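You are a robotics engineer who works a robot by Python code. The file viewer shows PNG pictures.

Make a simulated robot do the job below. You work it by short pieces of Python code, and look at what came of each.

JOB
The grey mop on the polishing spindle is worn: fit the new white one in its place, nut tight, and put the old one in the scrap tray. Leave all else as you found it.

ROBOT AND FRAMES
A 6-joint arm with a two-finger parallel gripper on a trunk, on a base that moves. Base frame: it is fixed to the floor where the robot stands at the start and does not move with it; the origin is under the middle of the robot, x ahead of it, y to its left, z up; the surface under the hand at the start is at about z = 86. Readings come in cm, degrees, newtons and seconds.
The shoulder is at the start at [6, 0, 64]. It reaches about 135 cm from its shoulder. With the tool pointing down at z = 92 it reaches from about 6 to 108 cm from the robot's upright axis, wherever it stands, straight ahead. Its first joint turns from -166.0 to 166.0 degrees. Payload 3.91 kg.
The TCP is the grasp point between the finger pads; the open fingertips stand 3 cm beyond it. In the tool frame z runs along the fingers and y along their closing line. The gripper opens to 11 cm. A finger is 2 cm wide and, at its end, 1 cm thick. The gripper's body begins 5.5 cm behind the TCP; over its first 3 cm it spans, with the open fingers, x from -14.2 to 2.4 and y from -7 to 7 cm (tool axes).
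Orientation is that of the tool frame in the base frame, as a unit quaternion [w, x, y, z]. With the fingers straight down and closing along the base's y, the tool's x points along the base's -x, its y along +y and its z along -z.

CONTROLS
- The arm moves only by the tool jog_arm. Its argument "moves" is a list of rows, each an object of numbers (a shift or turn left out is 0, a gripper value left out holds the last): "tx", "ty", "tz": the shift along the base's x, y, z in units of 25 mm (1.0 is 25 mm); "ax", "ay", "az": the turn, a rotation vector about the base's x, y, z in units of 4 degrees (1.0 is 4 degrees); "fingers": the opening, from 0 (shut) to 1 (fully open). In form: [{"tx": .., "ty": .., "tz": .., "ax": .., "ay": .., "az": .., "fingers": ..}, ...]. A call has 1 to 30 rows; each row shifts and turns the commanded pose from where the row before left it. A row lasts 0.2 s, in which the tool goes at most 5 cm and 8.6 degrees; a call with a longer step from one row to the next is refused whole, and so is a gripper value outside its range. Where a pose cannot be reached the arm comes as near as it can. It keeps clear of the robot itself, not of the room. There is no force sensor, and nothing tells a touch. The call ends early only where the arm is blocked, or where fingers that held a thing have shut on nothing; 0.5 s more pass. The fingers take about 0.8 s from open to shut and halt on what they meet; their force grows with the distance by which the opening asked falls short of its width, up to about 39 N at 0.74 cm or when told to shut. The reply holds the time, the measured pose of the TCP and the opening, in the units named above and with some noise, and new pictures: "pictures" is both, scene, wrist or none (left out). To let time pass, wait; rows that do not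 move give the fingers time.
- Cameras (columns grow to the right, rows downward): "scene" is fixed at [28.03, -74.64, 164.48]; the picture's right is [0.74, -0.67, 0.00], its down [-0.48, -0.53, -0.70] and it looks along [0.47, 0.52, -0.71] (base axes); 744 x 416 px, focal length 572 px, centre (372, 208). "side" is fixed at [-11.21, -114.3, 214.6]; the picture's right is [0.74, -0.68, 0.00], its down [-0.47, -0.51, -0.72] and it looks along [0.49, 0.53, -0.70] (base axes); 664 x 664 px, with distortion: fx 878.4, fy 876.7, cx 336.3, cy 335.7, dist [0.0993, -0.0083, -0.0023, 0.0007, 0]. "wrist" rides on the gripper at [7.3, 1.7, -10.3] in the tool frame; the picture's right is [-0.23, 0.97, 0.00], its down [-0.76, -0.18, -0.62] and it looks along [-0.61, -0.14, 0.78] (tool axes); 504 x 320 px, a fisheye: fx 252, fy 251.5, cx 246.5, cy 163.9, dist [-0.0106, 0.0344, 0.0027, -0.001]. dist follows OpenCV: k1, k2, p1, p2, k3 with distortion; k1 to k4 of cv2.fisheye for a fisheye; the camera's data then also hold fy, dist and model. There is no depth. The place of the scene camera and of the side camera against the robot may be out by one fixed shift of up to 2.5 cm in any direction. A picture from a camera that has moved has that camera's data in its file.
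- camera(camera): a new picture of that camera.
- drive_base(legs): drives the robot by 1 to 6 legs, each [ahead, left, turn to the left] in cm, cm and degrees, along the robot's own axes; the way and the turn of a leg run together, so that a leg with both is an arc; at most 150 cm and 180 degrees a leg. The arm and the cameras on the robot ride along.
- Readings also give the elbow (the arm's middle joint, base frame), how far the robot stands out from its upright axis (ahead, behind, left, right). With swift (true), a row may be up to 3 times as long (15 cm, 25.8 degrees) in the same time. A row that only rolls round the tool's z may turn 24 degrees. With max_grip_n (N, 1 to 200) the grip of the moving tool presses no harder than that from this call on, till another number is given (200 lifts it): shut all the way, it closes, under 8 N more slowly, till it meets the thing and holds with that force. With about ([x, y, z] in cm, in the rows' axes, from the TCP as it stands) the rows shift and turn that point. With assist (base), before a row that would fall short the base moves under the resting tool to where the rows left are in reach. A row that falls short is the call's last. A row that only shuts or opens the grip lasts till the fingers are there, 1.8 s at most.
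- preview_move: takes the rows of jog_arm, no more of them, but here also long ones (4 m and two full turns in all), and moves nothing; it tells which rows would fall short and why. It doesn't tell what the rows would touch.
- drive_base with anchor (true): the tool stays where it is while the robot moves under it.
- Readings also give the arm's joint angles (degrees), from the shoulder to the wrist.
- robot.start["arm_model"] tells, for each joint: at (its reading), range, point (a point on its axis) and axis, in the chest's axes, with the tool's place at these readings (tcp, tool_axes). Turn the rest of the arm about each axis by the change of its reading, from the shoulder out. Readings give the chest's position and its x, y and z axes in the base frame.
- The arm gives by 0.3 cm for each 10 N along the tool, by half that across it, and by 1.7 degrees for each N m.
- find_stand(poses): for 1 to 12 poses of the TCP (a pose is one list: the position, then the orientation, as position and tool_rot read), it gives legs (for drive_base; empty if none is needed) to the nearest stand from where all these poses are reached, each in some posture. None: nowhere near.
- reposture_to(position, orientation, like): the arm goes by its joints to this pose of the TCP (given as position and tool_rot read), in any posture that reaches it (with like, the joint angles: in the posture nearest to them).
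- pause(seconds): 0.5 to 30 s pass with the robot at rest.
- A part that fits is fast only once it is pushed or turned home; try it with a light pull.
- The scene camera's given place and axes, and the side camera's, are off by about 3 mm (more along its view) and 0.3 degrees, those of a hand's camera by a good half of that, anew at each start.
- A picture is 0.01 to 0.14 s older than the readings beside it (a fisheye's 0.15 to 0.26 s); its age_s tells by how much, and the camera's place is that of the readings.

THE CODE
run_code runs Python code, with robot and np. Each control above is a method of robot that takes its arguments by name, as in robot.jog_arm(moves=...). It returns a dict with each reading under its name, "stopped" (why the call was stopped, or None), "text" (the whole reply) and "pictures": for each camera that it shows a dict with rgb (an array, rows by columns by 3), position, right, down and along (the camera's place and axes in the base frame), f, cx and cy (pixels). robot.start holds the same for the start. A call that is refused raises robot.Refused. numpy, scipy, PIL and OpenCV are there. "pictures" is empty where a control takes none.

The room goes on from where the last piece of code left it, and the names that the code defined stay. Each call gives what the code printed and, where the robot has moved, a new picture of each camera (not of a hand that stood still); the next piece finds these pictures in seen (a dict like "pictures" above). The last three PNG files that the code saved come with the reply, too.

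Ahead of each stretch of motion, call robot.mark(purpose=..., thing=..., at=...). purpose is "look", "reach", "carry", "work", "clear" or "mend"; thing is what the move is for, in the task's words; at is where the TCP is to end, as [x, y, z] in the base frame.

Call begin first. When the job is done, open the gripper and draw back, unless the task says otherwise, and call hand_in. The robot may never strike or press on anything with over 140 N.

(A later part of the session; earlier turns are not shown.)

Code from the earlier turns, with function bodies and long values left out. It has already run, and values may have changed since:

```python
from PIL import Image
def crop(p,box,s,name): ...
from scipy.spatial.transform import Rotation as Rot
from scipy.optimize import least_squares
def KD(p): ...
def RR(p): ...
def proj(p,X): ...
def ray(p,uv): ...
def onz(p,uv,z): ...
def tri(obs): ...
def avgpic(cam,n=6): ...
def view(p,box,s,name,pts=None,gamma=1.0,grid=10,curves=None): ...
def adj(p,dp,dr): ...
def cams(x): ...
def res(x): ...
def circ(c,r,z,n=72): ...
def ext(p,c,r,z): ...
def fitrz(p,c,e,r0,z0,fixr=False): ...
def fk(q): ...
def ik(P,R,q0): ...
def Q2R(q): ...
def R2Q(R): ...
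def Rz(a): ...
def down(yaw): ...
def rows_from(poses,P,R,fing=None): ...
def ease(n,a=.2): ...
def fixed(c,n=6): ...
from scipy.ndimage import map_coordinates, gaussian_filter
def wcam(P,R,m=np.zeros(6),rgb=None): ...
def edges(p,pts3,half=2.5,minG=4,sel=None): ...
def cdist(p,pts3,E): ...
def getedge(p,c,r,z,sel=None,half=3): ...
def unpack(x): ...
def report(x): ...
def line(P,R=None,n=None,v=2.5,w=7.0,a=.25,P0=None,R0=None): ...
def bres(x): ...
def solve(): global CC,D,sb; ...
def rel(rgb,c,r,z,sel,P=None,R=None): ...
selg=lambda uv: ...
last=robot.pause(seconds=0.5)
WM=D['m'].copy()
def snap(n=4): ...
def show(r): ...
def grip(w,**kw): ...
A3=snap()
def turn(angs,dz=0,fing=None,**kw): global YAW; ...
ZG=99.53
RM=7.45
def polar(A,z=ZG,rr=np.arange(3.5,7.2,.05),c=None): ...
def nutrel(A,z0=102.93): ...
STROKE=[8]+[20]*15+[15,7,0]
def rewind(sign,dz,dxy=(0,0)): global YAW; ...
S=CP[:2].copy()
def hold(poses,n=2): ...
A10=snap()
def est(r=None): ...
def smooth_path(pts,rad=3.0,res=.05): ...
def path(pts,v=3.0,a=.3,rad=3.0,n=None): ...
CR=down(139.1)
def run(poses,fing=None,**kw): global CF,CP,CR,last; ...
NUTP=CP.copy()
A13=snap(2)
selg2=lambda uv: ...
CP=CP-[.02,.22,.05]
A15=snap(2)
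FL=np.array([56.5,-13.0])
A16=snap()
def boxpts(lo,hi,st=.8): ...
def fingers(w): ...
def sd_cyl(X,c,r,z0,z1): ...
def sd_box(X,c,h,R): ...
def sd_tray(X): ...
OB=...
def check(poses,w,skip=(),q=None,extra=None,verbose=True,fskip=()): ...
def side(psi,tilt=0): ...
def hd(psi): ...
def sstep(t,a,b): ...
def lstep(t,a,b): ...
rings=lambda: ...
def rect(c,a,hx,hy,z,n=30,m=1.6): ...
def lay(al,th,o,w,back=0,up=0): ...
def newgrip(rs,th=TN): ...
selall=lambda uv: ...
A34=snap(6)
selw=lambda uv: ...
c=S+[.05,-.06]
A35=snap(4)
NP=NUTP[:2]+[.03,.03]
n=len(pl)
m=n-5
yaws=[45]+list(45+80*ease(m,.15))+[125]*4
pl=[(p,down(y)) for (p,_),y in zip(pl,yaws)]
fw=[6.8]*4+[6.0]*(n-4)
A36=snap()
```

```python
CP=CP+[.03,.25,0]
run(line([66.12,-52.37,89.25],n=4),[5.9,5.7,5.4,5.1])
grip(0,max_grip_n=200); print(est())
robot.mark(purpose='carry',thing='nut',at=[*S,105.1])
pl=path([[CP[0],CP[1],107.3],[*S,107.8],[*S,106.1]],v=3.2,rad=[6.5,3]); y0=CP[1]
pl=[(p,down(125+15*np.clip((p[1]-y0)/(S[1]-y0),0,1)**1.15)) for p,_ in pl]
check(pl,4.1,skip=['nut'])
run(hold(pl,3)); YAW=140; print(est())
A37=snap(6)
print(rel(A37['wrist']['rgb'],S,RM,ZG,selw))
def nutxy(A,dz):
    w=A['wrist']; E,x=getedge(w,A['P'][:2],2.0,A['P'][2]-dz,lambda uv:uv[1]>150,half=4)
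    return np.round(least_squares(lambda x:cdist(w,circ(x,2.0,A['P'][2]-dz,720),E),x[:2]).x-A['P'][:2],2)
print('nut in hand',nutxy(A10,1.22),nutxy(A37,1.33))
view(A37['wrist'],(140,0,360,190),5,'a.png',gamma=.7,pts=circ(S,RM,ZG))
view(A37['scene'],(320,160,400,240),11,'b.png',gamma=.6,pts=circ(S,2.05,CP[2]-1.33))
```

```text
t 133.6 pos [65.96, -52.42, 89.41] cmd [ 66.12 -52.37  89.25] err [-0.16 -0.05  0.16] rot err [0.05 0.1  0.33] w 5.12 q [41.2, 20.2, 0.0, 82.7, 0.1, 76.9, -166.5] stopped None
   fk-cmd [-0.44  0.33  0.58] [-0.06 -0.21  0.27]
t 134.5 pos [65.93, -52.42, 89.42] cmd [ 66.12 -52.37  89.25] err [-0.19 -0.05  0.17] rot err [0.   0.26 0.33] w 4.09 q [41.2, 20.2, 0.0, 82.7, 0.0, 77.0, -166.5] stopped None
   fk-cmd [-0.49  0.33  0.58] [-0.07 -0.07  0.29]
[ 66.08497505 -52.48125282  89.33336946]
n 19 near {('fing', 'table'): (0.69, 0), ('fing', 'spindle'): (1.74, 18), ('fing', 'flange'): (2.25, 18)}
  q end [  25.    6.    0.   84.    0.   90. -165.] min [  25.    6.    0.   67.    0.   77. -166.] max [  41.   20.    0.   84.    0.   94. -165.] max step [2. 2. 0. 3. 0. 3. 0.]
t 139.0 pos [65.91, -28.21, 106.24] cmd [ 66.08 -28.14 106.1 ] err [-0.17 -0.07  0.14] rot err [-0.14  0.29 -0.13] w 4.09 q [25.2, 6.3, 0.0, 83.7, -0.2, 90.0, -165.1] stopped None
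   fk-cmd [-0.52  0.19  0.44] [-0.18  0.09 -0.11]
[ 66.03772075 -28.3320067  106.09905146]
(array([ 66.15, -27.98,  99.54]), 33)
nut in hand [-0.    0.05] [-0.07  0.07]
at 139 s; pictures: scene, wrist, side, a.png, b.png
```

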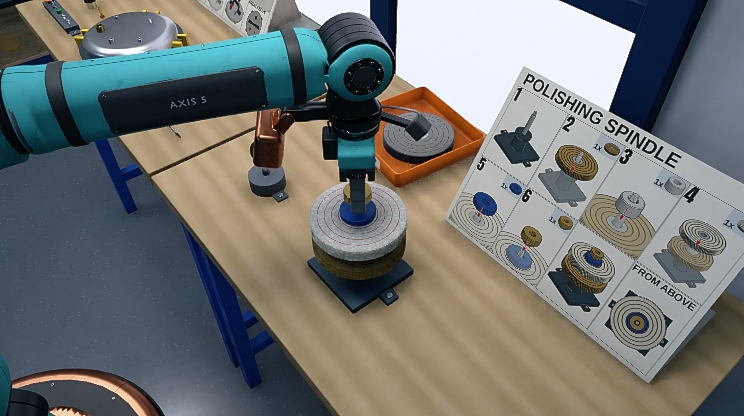

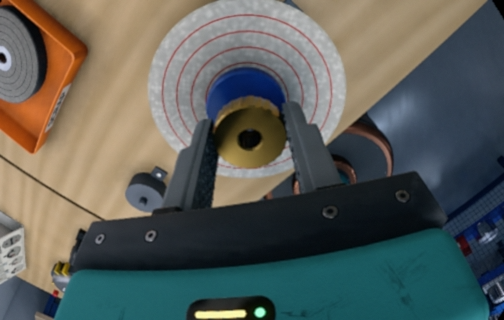

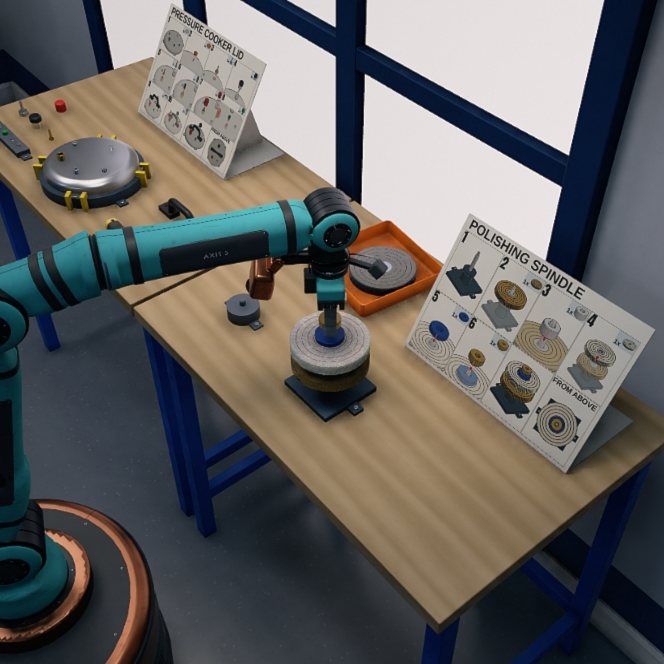

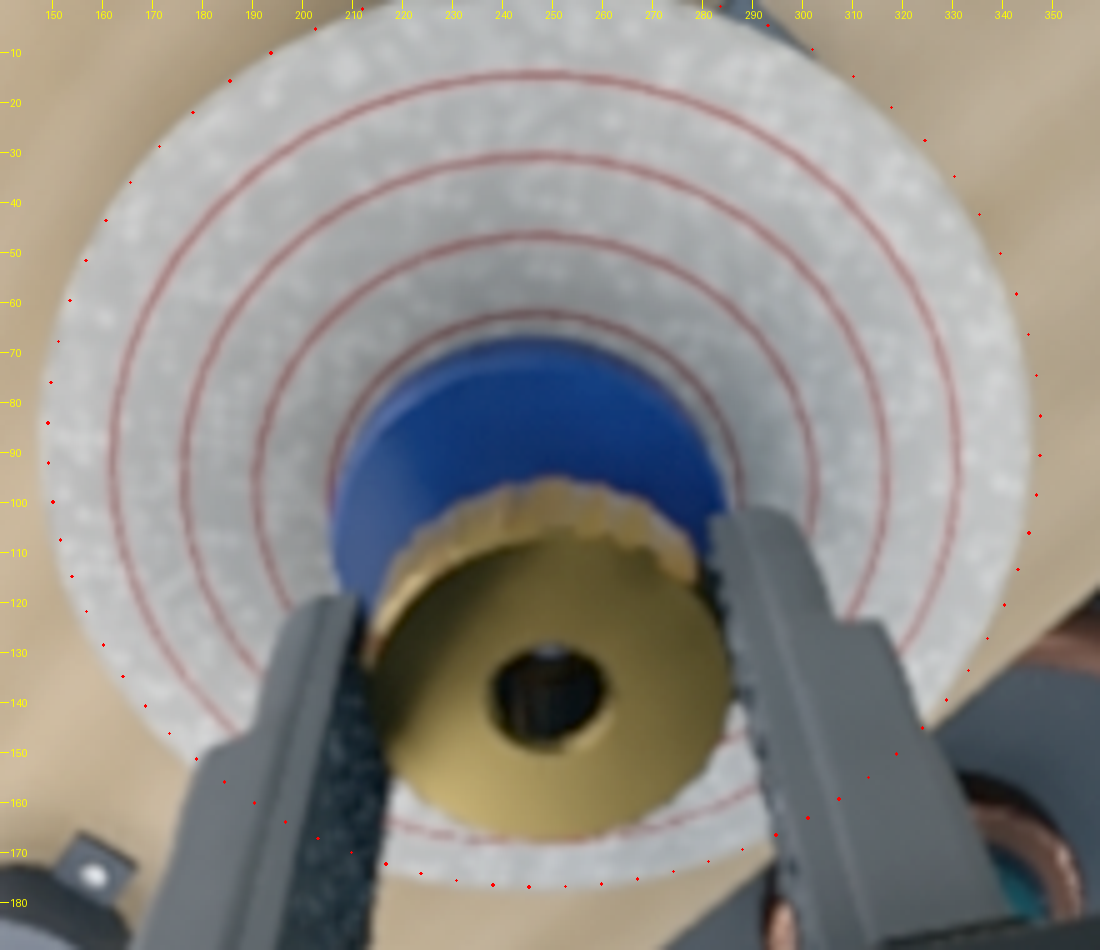

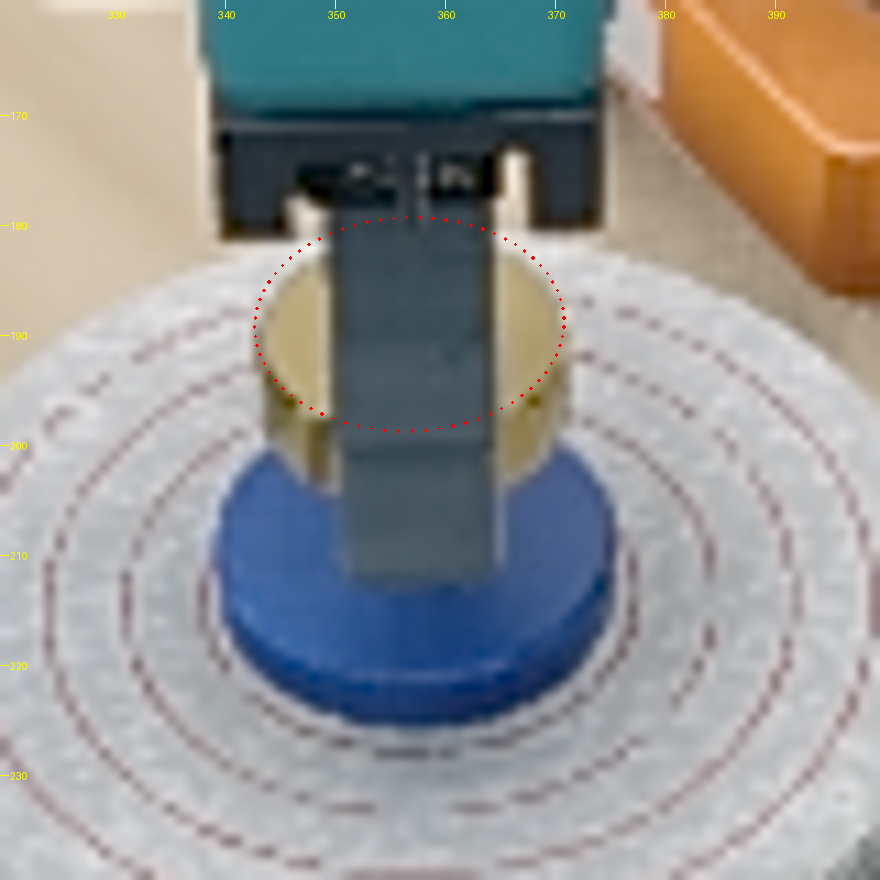

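```python
CP=CP-[.06,.16,0]
run(hold([(np.array([*S,z]),CR) for z in (105.95,105.6,105.25,104.95,104.72)],2)); print(est())
A38=snap(3); print(rel(A38['wrist']['rgb'],S,RM,ZG,selw),nutrel(A38,CP[2]-1.25))
view(A38['wrist'],(160,40,340,190),5.5,'a.png',gamma=.7)
view(A38['scene'],(320,160,400,240),11,'b.png',gamma=.6)
```

```text
t 140.5 pos [66.18, -28.07, 105.03] cmd [ 66.08 -28.14 104.72] err [0.1  0.07 0.31] rot err [-0.14  0.29 -0.13] w 4.09 q [25.0, 6.3, 0.0, 84.9, -0.2, 88.8, -164.9] stopped None
   fk-cmd [-0.35  0.36  0.67] [-0.18  0.08 -0.11]
[ 66.26002118 -28.17594752 104.92056176]
(array([ 66.02, -28.13,  99.26]), 31) [103.456]
at 141 s; pictures: scene, wrist, side, a.png, b.png
```

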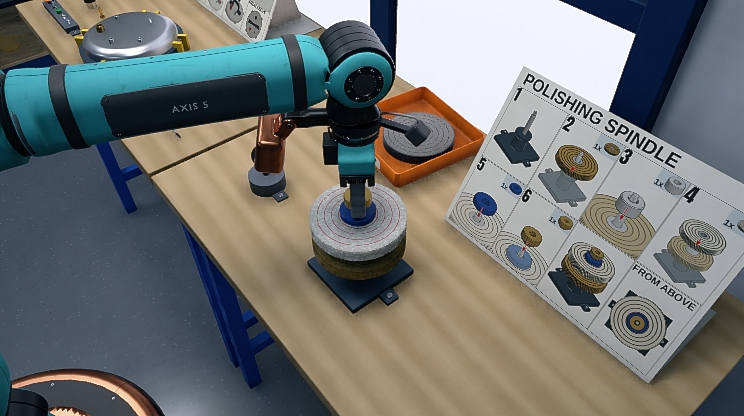

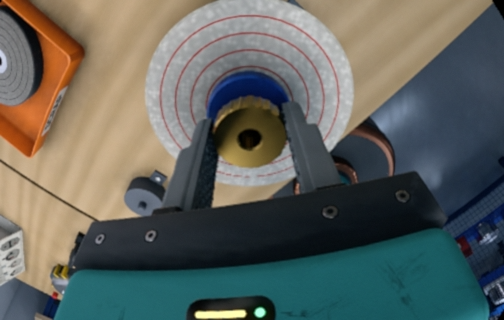

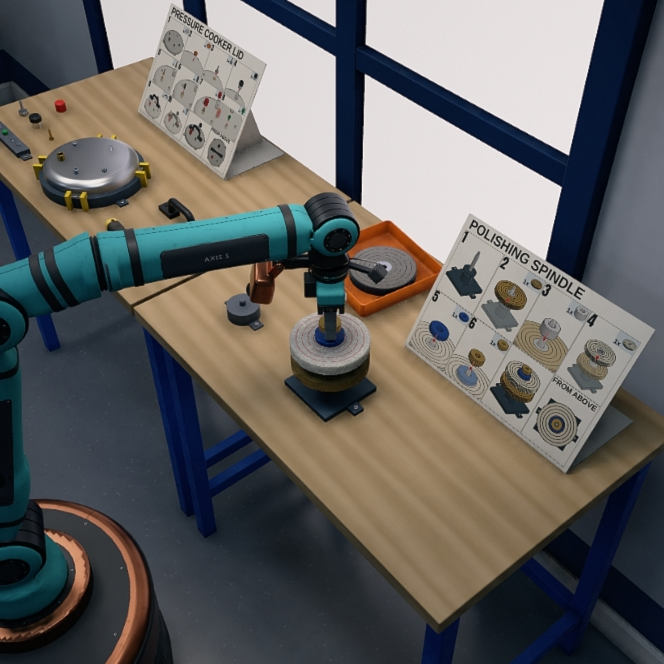

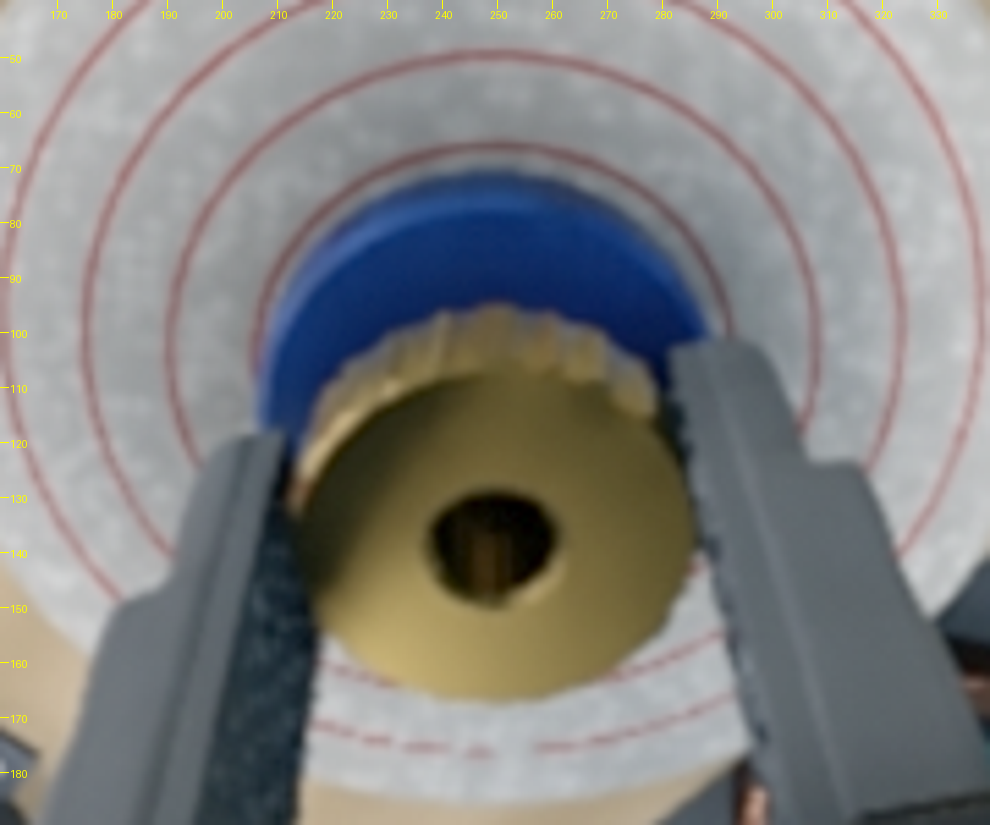

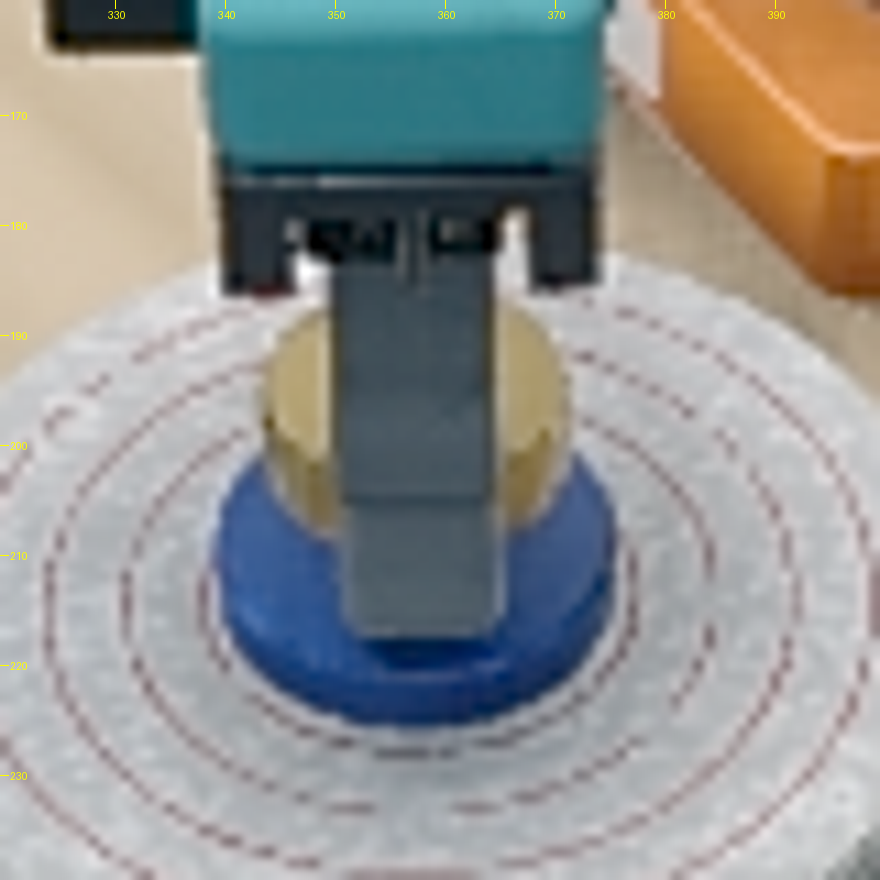

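```python
robot.mark(purpose='work',thing='nut',at=[*S,104.3])
def nh(A):
    g=rel(A['wrist']['rgb'],S,RM,ZG,selw,A['P'],A['R'])[0]; w=A['wrist']; z0=A['P'][2]-1.3
    E,x=getedge(w,S,2.0,z0,lambda uv:uv[1]>145 and 222<uv[0]<280,half=4)
    z=least_squares(lambda x:cdist(w,circ(g[:2],2.0,x[0],720),E),[z0]).x[0]
    return 'mop',g,'nut above mop',round(z-g[2],2),'hand above mop',round(A['P'][2]-g[2],2)
print(nh(A3)); print(nh(A38))
turn([-a for a in [6,12]+[18]*16+[15,9,0]],dz=-.16)
A39=snap(3); print(nh(A39))
run(hold(line(CP+[0,0,.5],n=2),2))
A40=snap(3); print(nh(A40))
view(A40['wrist'],(160,40,340,190),5.5,'a.png',gamma=.7)
view(A40['scene'],(320,160,400,240),11,'b.png',gamma=.6)
```

```text
('mop', array([ 66.13, -28.14,  99.48]), 'nut above mop', np.float64(3.42), 'hand above mop', np.float64(4.82))
('mop', array([ 66.02, -28.13,  99.26]), 'nut above mop', np.float64(4.14), 'hand above mop', np.float64(5.46))
t 145.1 pos [65.87, -28.17, 104.98] cmd [ 66.08 -28.14 104.56] err [-0.21 -0.03  0.42] rot err [-0.22  0.13  0.48] w 4.07 q [25.0, 6.2, 0.0, 85.2, -0.3, 88.4, 164.6] stopped None
   fk-cmd [-0.38  0.33  0.66] [-0.36 -0.05  0.4 ]
('mop', array([ 66.  , -28.14,  99.22]), 'nut above mop', np.float64(3.99), 'hand above mop', np.float64(5.34))
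t 145.9 pos [65.87, -28.17, 104.99] cmd [ 66.08 -28.14 105.06] err [-0.21 -0.03 -0.07] rot err [-0.22  0.13  0.36] w 4.07 q [25.0, 6.1, 0.0, 85.3, -0.3, 88.4, 164.7] stopped None
   fk-cmd [-0.47  0.37  0.18] [-0.36 -0.05  0.3 ]
('mop', array([ 66.  , -28.14,  99.72]), 'nut above mop', np.float64(3.99), 'hand above mop', np.float64(5.34))
at 146 s; pictures: scene, wrist, side, a.png, b.png
```

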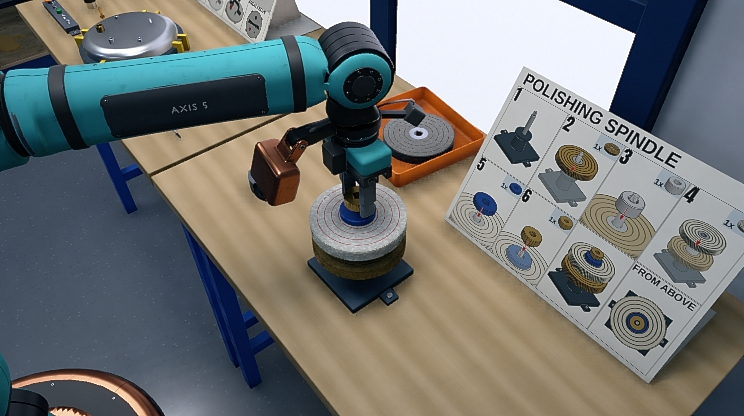

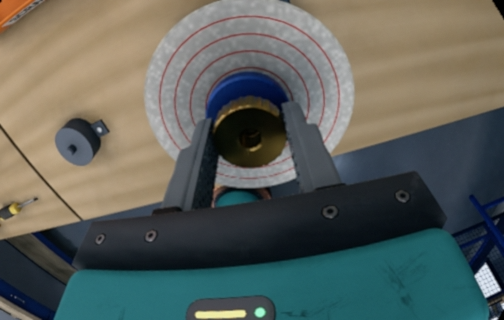

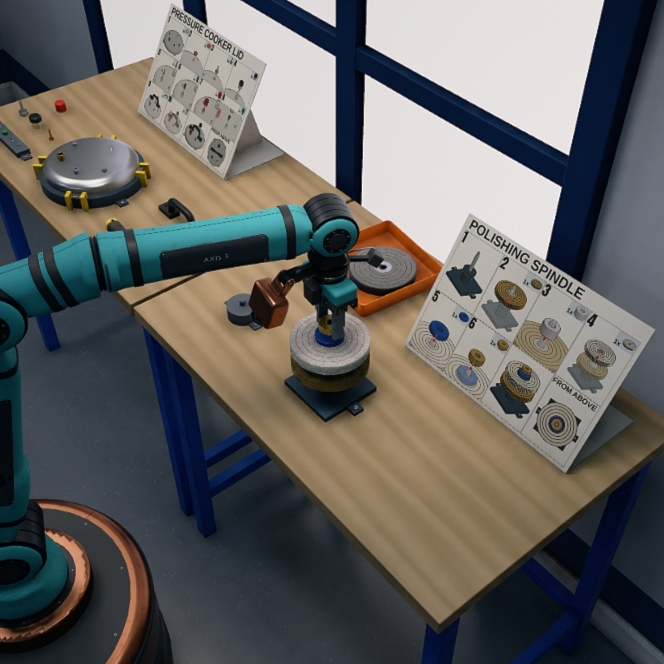

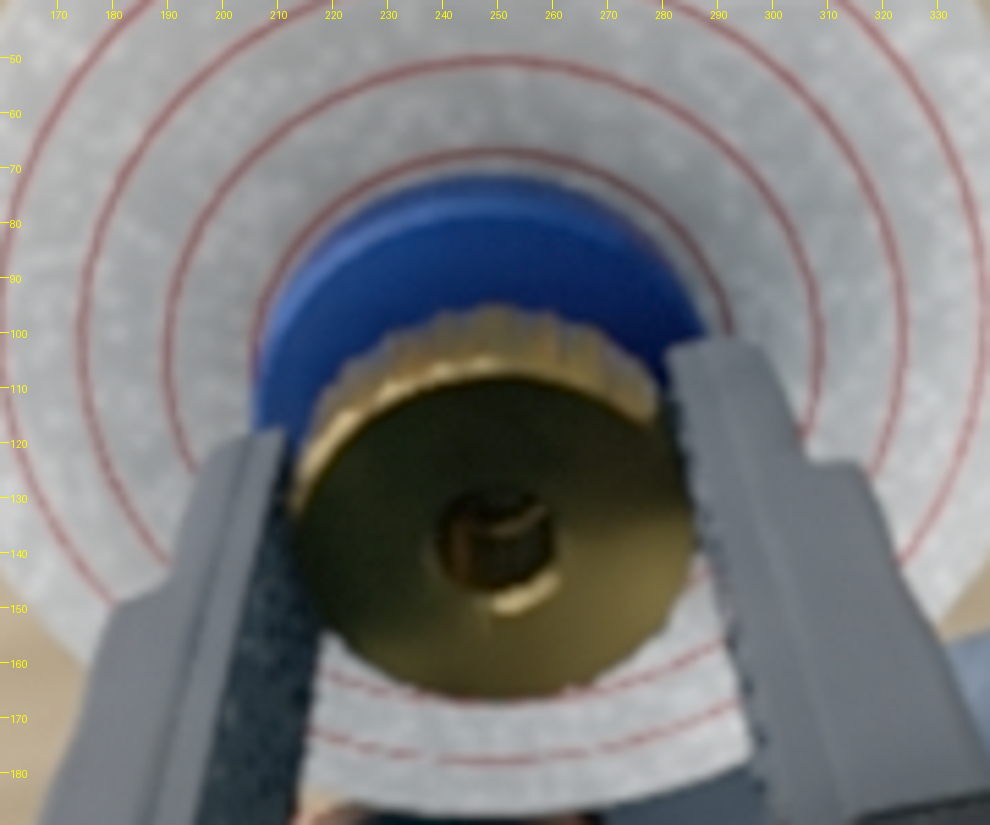

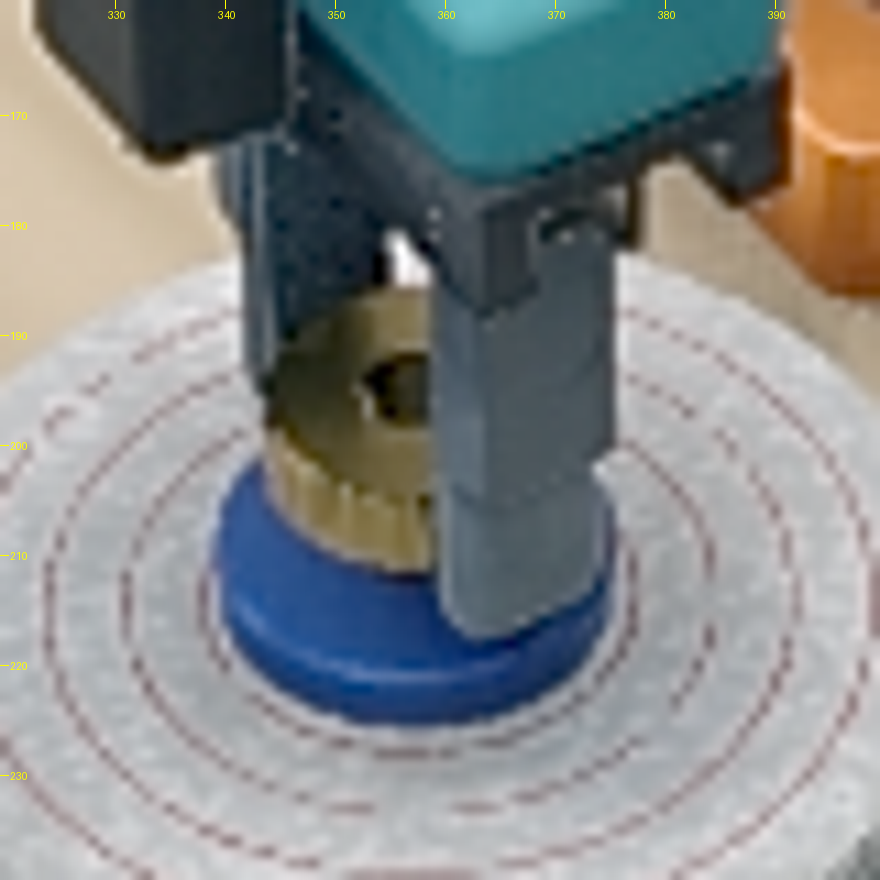

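```python
TH_=[]
for k in range(3):
    rewind(+1,-.24 if k==0 else 0,(-.05,0) if k==0 else (0,0))
    grip(0)
    Aa=snap(2)
    turn([-a for a in STROKE]+[0],dz=-.16)
    Ab=snap(2); TH_.append((Aa,Ab))
    h=nh(Ab); print('STROKE',k+2,nh(Aa),h)
    lag=np.degrees((fk(last['joint angles'])[1]*CR.inv()).as_rotvec())[2]
    if h[3]<3.58 or lag>1: break
view(Aa['wrist'],(160,40,340,190),5.5,'a.png',gamma=.7)
view(Ab['wrist'],(160,40,340,190),5.5,'b.png',gamma=.7)
view(Ab['scene'],(320,160,400,240),11,'c.png',gamma=.6)
```

```text
t 146.6 pos [65.86, -27.99, 105.01] cmd [ 66.08 -28.14 105.06] err [-0.22  0.15 -0.05] rot err [-0.22  0.13  0.36] w 5.28 q [25.0, 6.2, 0.0, 85.1, -0.3, 88.6, 164.7] stopped None
   fk-cmd [-0.42  0.35  0.25] [-0.32  0.04  0.3 ]
t 150.0 pos [66.02, -27.98, 104.81] cmd [ 66.03 -28.14 104.82] err [-0.01  0.16 -0.01] rot err [-0.03  0.25  0.23] w 5.28 q [24.9, 6.2, 0.0, 85.3, -0.2, 88.4, -165.1] stopped None
   fk-cmd [-0.3   0.48  0.3 ] [-0.23 -0.01  0.19]
t 151.0 pos [65.88, -28.11, 104.66] cmd [ 66.03 -28.14 104.82] err [-0.15  0.03 -0.16] rot err [-0.1   0.4   0.23] w 4.05 q [24.9, 6.2, 0.0, 85.4, -0.3, 88.5, -165.1] stopped None
   fk-cmd [-0.37  0.48  0.21] [-0.23  0.22  0.2 ]
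t 155.1 pos [66.03, -27.99, 104.77] cmd [ 66.03 -28.14 104.66] err [0.   0.15 0.11] rot err [-0.46  0.04  0.13] w 4.02 q [24.9, 6.1, 0.0, 85.5, -0.3, 88.0, 164.9] stopped None
   fk-cmd [-0.3   0.44  0.39] [-0.44 -0.24  0.2 ]
STROKE 2 ('mop', array([ 66.04, -28.19,  99.6 ]), 'nut above mop', np.float64(4.03), 'hand above mop', np.float64(5.22)) ('mop', array([ 65.91, -28.13,  99.62]), 'nut above mop', np.float64(3.77), 'hand above mop', np.float64(5.04))
t 155.7 pos [65.88, -28.05, 104.83] cmd [ 66.03 -28.14 104.66] err [-0.15  0.09  0.17] rot err [-0.34  0.03  0.13] w 5.32 q [24.9, 6.1, 0.0, 85.5, -0.3, 88.1, 165.0] stopped None
   fk-cmd [-0.33  0.46  0.39] [-0.4  -0.15  0.1 ]
t 159.2 pos [65.88, -28.1, 104.82] cmd [ 66.03 -28.14 104.66] err [-0.15  0.04  0.16] rot err [-0.18  0.19  0.27] w 5.32 q [25.0, 6.2, 0.0, 85.5, -0.2, 88.2, -165.3] stopped None
   fk-cmd [-0.33  0.37  0.27] [-0.23 -0.01  0.3 ]
t 160.2 pos [65.87, -28.1, 104.81] cmd [ 66.03 -28.14 104.66] err [-0.16  0.04  0.15] rot err [-0.28  0.23  0.23] w 4.0 q [25.0, 6.2, 0.0, 85.4, -0.2, 88.3, -165.2] stopped None
   fk-cmd [-0.34  0.38  0.37] [-0.23 -0.01  0.19]
t 164.3 pos [65.98, -27.98, 104.52] cmd [ 66.03 -28.14 104.5 ] err [-0.05  0.16  0.02] rot err [-0.34  0.03 -0.1 ] w 4.0 q [25.0, 6.1, 0.0, 85.7, -0.3, 87.9, 165.1] stopped None
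   fk-cmd [-0.37  0.35  0.36] [-0.4  -0.15 -0.1 ]
STROKE 3 ('mop', array([ 65.98, -28.14,  99.6 ]), 'nut above mop', np.float64(3.77), 'hand above mop', np.float64(5.06)) ('mop', array([ 65.98, -28.14,  99.56]), 'nut above mop', np.float64(3.64), 'hand above mop', np.float64(4.94))
t 164.9 pos [65.88, -27.87, 104.41] cmd [ 66.03 -28.14 104.5 ] err [-0.15  0.27 -0.09] rot err [-0.22  0.13  0.36] w 5.31 q [25.0, 6.1, 0.0, 85.8, -0.3, 87.9, 164.7] stopped None
   fk-cmd [-0.4   0.36  0.26] [-0.36 -0.05  0.3 ]
t 168.6 pos [65.86, -27.95, 104.47] cmd [ 66.03 -28.14 104.5 ] err [-0.17  0.19 -0.03] rot err [-0.15 -0.07  0.01] w 5.31 q [25.0, 6.1, 0.0, 85.7, 0.0, 87.9, -165.1] stopped None
   fk-cmd [-0.33  0.45  0.36] [-0.13 -0.27  0.09]
t 169.2 pos [66.05, -27.94, 104.55] cmd [ 66.03 -28.14 104.5 ] err [0.02 0.2  0.05] rot err [-0.15 -0.07  0.01] w 4.01 q [25.0, 6.1, 0.0, 85.6, 0.0, 88.0, -165.1] stopped None
   fk-cmd [-0.33  0.45  0.45] [-0.13 -0.27  0.09]
t 173.3 pos [66.07, -27.96, 104.41] cmd [ 66.03 -28.14 104.34] err [0.04 0.18 0.07] rot err [-0.35 -0.08  0.13] w 4.01 q [25.0, 6.1, 0.0, 85.8, -0.2, 87.7, 165.0] stopped None
   fk-cmd [-0.32  0.37  0.42] [-0.35 -0.28 -0.  ]
STROKE 4 ('mop', array([ 65.96, -28.15,  99.51]), 'nut above mop', np.float64(3.66), 'hand above mop', np.float64(4.99)) ('mop', array([ 65.96, -28.15,  99.51]), 'nut above mop', np.float64(3.47), 'hand above mop', np.float64(4.83))
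at 173 s; pictures: scene, wrist, side, a.png, b.png, c.png
```

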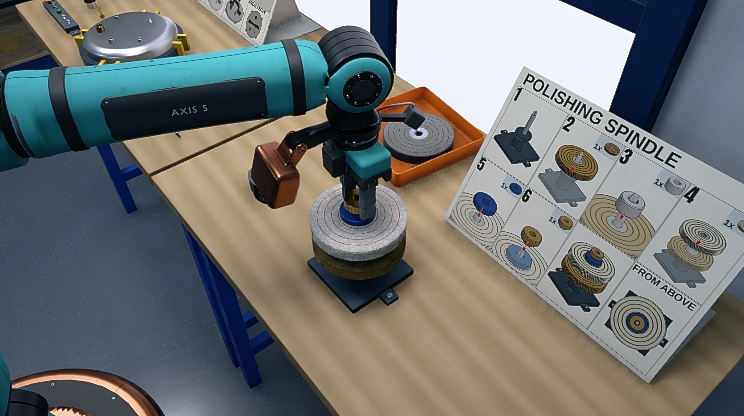

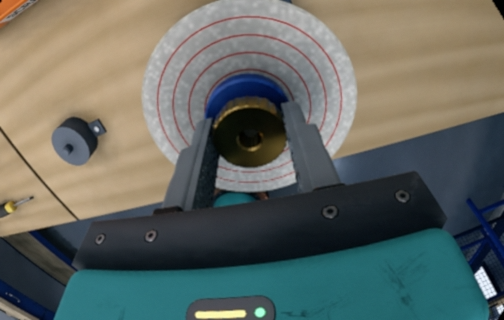

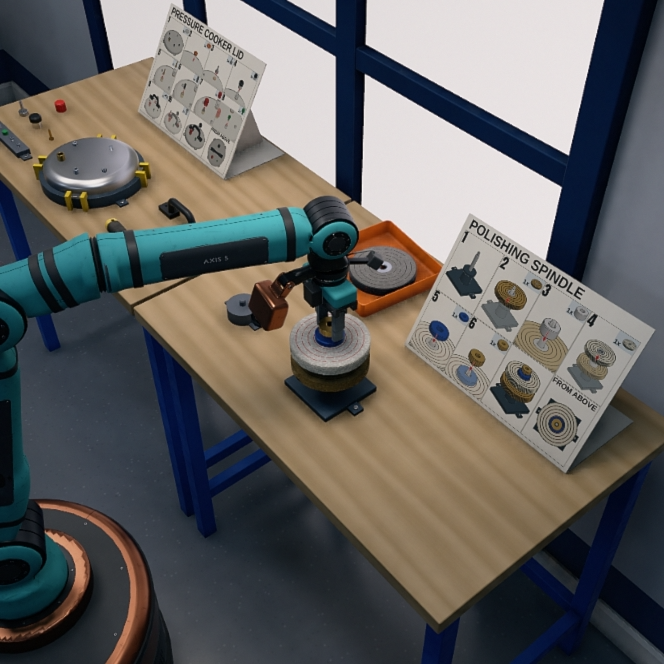

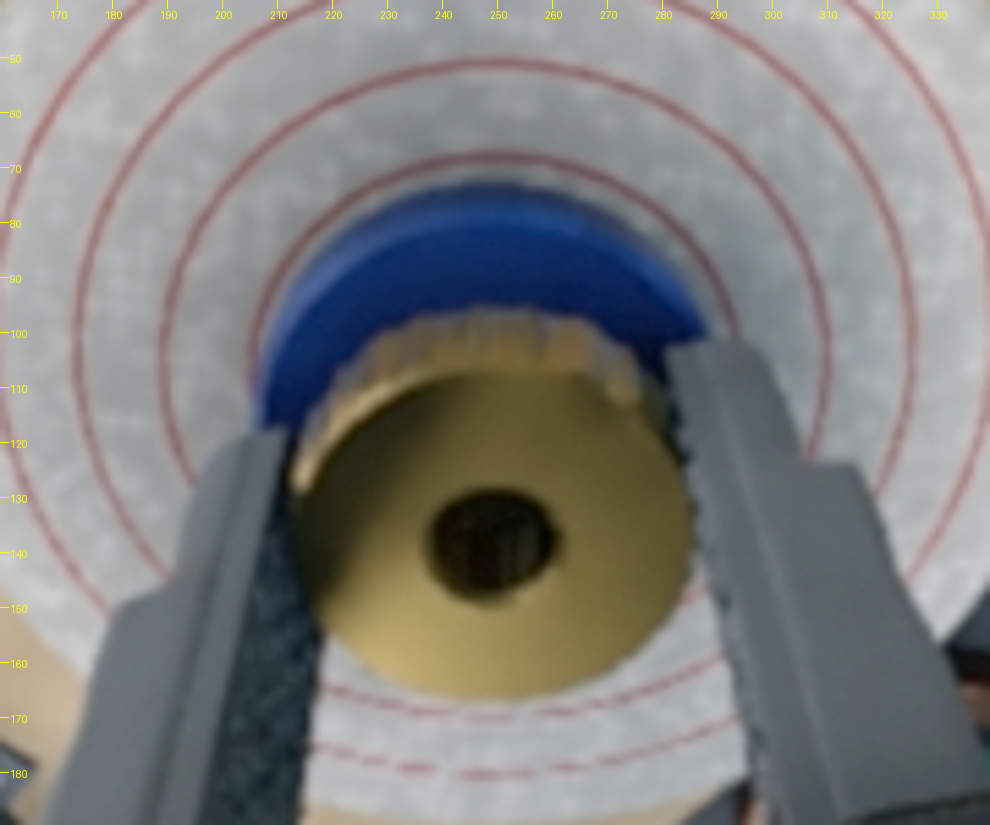

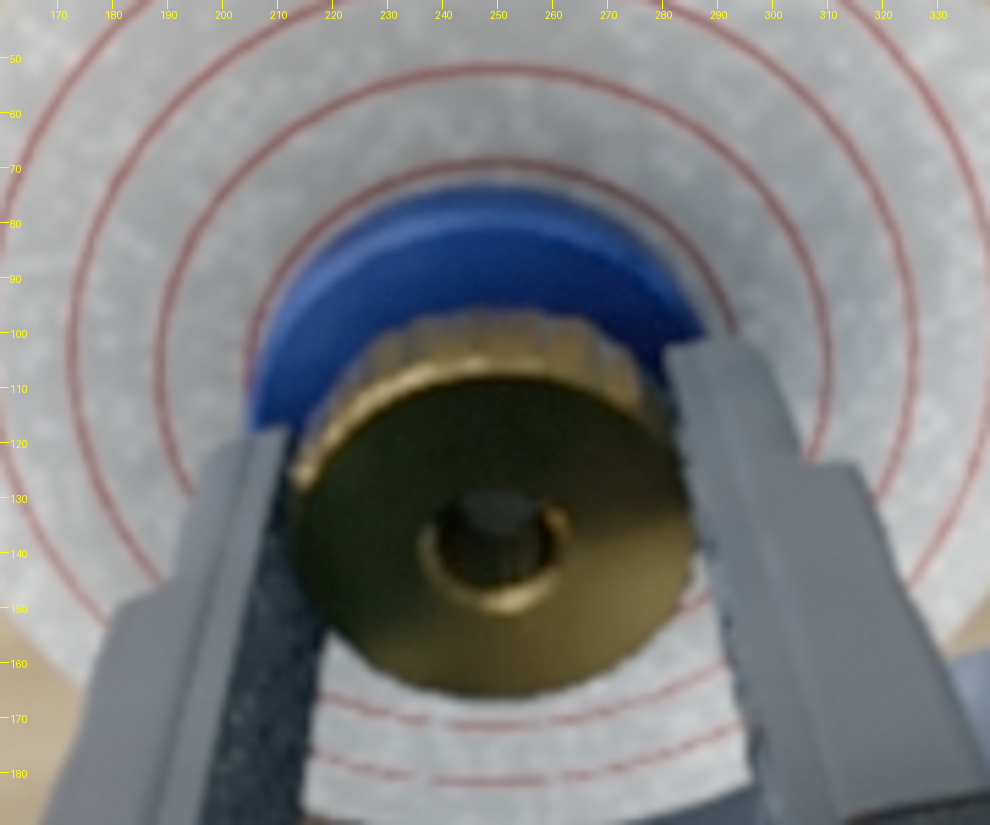

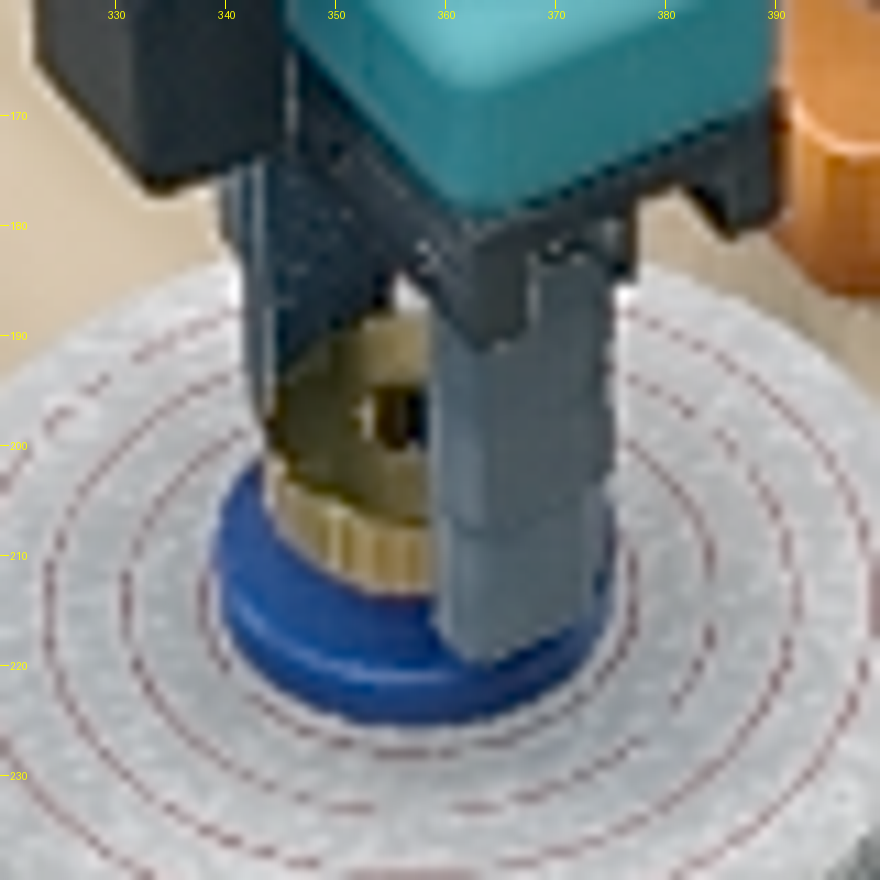

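```python
grip(5.3)
turn([12]+[24-.01]*9+[12.09])
grip(0)
B0=snap(3); print(nh(B0))
def lag(): return round(float(np.degrees((fk(last['joint angles'])[1]*CR.inv()).as_rotvec())[2]),2)
def knurl(A):
    g=A['wrist']['rgb'].astype(float).mean(2); a=np.radians(np.arange(-50,50.1,.5))
    w=wcam([0,0,0],Rot.identity(),WM)
    v=np.mean([map_coordinates(g,proj(w,np.c_[2.03*np.cos(a),2.03*np.sin(a),np.full(len(a),z)])[:,::-1].T,order=1) for z in np.arange(1.8,2.6,.1)],0)
    v=np.log(v); return v-gaussian_filter(v,12)
turn([-8,-14,-16,-16,-16,-14,-10,-6,0],dz=-.05); tot=100
BS=[snap(2)]; print(tot,'lag',lag(),nh(BS[-1]))
if lag()<.7:
    turn([-6,-8,-8,-6,0],dz=-.014); tot+=28
    BS.append(snap(2)); print(tot,'lag',lag(),nh(BS[-1]))
im=np.vstack([np.asarray(Image.fromarray(A['wrist']['rgb'][85:135,195:305]).resize((990,450),Image.BICUBIC)) for A in [B0]+BS])
Image.fromarray((255*(im/255)**.7).astype(np.uint8)).save('a.png')
```

```text
t 173.9 pos [66.02, -27.92, 104.36] cmd [ 66.03 -28.14 104.34] err [-0.01  0.22  0.02] rot err [-0.23  0.02  0.02] w 5.31 q [25.0, 6.0, 0.0, 85.9, -0.2, 87.7, 165.1] stopped None
   fk-cmd [-0.41  0.41  0.44] [-0.35 -0.28 -0.1 ]
t 176.9 pos [65.85, -27.93, 104.43] cmd [ 66.03 -28.14 104.34] err [-0.18  0.21  0.09] rot err [0.01 0.26 0.05] w 5.31 q [25.0, 6.2, 0.0, 85.8, -0.1, 88.0, -75.1] stopped None
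   fk-cmd [-0.33  0.42  0.3 ] [-0.09  0.04  0.09]
t 177.4 pos [65.89, -27.95, 104.45] cmd [ 66.03 -28.14 104.34] err [-0.14  0.19  0.11] rot err [0.01 0.26 0.05] w 4.04 q [25.0, 6.2, 0.0, 85.8, -0.1, 88.0, -75.1] stopped None
   fk-cmd [-0.33  0.42  0.3 ] [-0.09  0.04  0.09]
('mop', array([ 65.98, -28.16,  99.56]), 'nut above mop', np.float64(3.61), 'hand above mop', np.float64(4.78))
t 179.5 pos [66.0, -28.05, 104.32] cmd [ 66.03 -28.14 104.29] err [-0.03  0.09  0.03] rot err [ 0.16 -0.2  -0.16] w 4.04 q [25.1, 6.1, 0.0, 85.9, 0.2, 87.7, 25.0] stopped None
   fk-cmd [-0.33  0.4   0.37] [ 0.05 -0.36 -0.12]
100 lag -0.12 ('mop', array([ 65.99, -28.15,  99.6 ]), 'nut above mop', np.float64(3.45), 'hand above mop', np.float64(4.69))
t 180.7 pos [65.97, -28.05, 104.3] cmd [ 66.03 -28.14 104.28] err [-0.06  0.09  0.02] rot err [-0.14 -0.18  0.02] w 4.04 q [25.1, 6.0, 0.0, 86.0, 0.0, 87.5, 52.9] stopped None
   fk-cmd [-0.39  0.35  0.41] [-0.22 -0.45 -0.01]
128 lag -0.01 ('mop', array([ 65.99, -28.14,  99.6 ]), 'nut above mop', np.float64(3.42), 'hand above mop', np.float64(4.68))
at 181 s; pictures: scene, wrist, side, a.png
```

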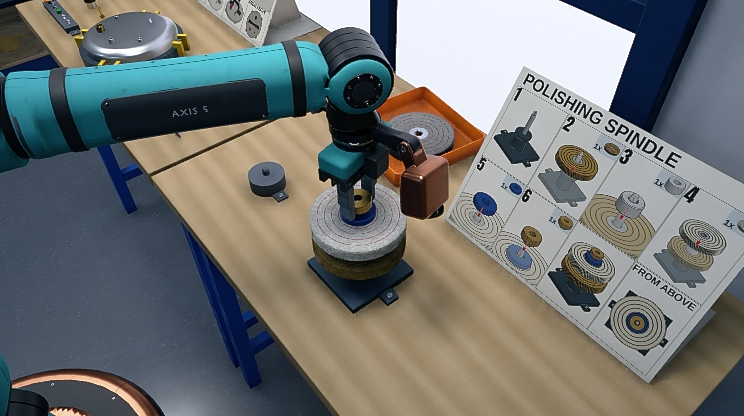

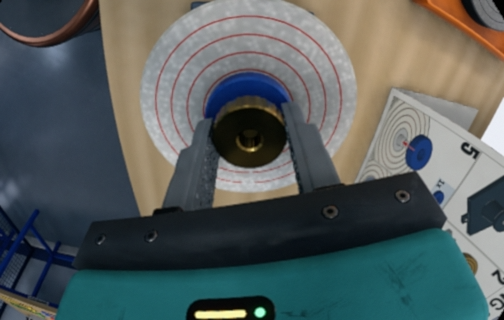

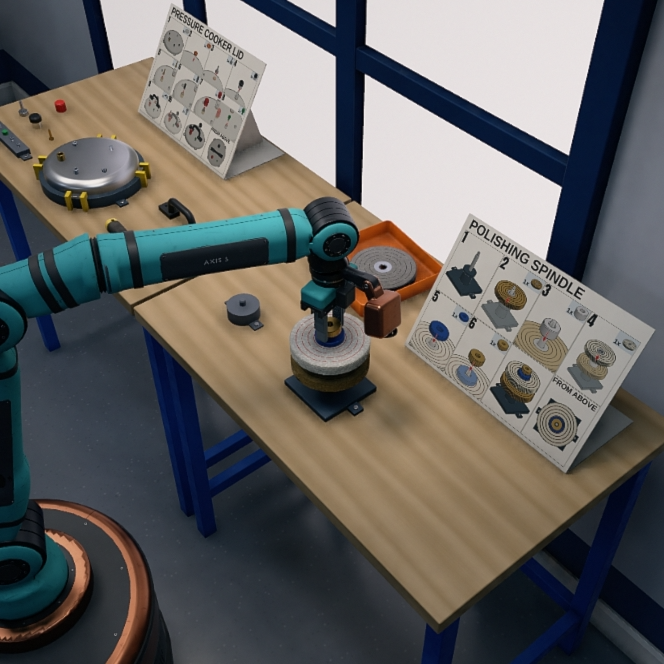

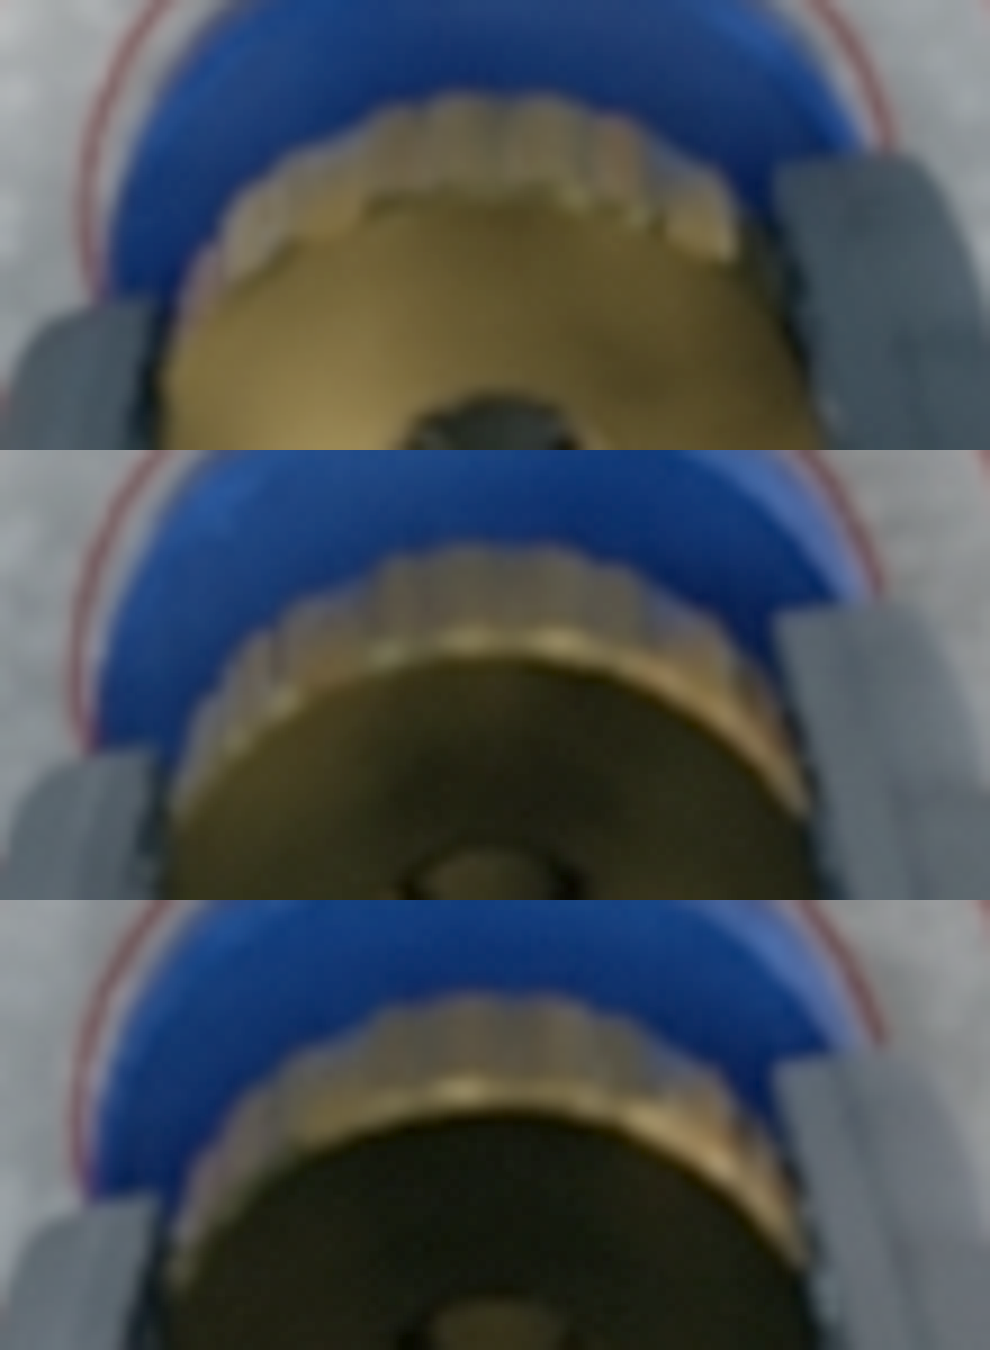

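```python
while tot<239 and lag()<.55:
    turn([-6,-8,-8,-6,0],dz=-.014); tot+=28
    BS.append(snap(2)); print(tot,'lag',lag(),nh(BS[-1]))
im=np.vstack([np.asarray(Image.fromarray(A['wrist']['rgb'][85:135,195:305]).resize((990,450),Image.BICUBIC)) for A in BS[-3:]])
Image.fromarray((255*(im/255)**.7).astype(np.uint8)).save('a.png')
```

```text
t 181.9 pos [65.96, -28.0, 104.29] cmd [ 66.03 -28.14 104.26] err [-0.07  0.14  0.03] rot err [-0.34 -0.12  1.21] w 4.04 q [25.0, 6.0, 0.0, 86.1, -0.2, 87.4, 79.7] stopped None
   fk-cmd [-0.37  0.39  0.33] [-0.4  -0.36  1.3 ]
156 lag 1.3 ('mop', array([ 65.99, -28.17,  99.6 ]), 'nut above mop', np.float64(3.41), 'hand above mop', np.float64(4.66))
at 182 s; pictures: scene, wrist, side, a.png
```

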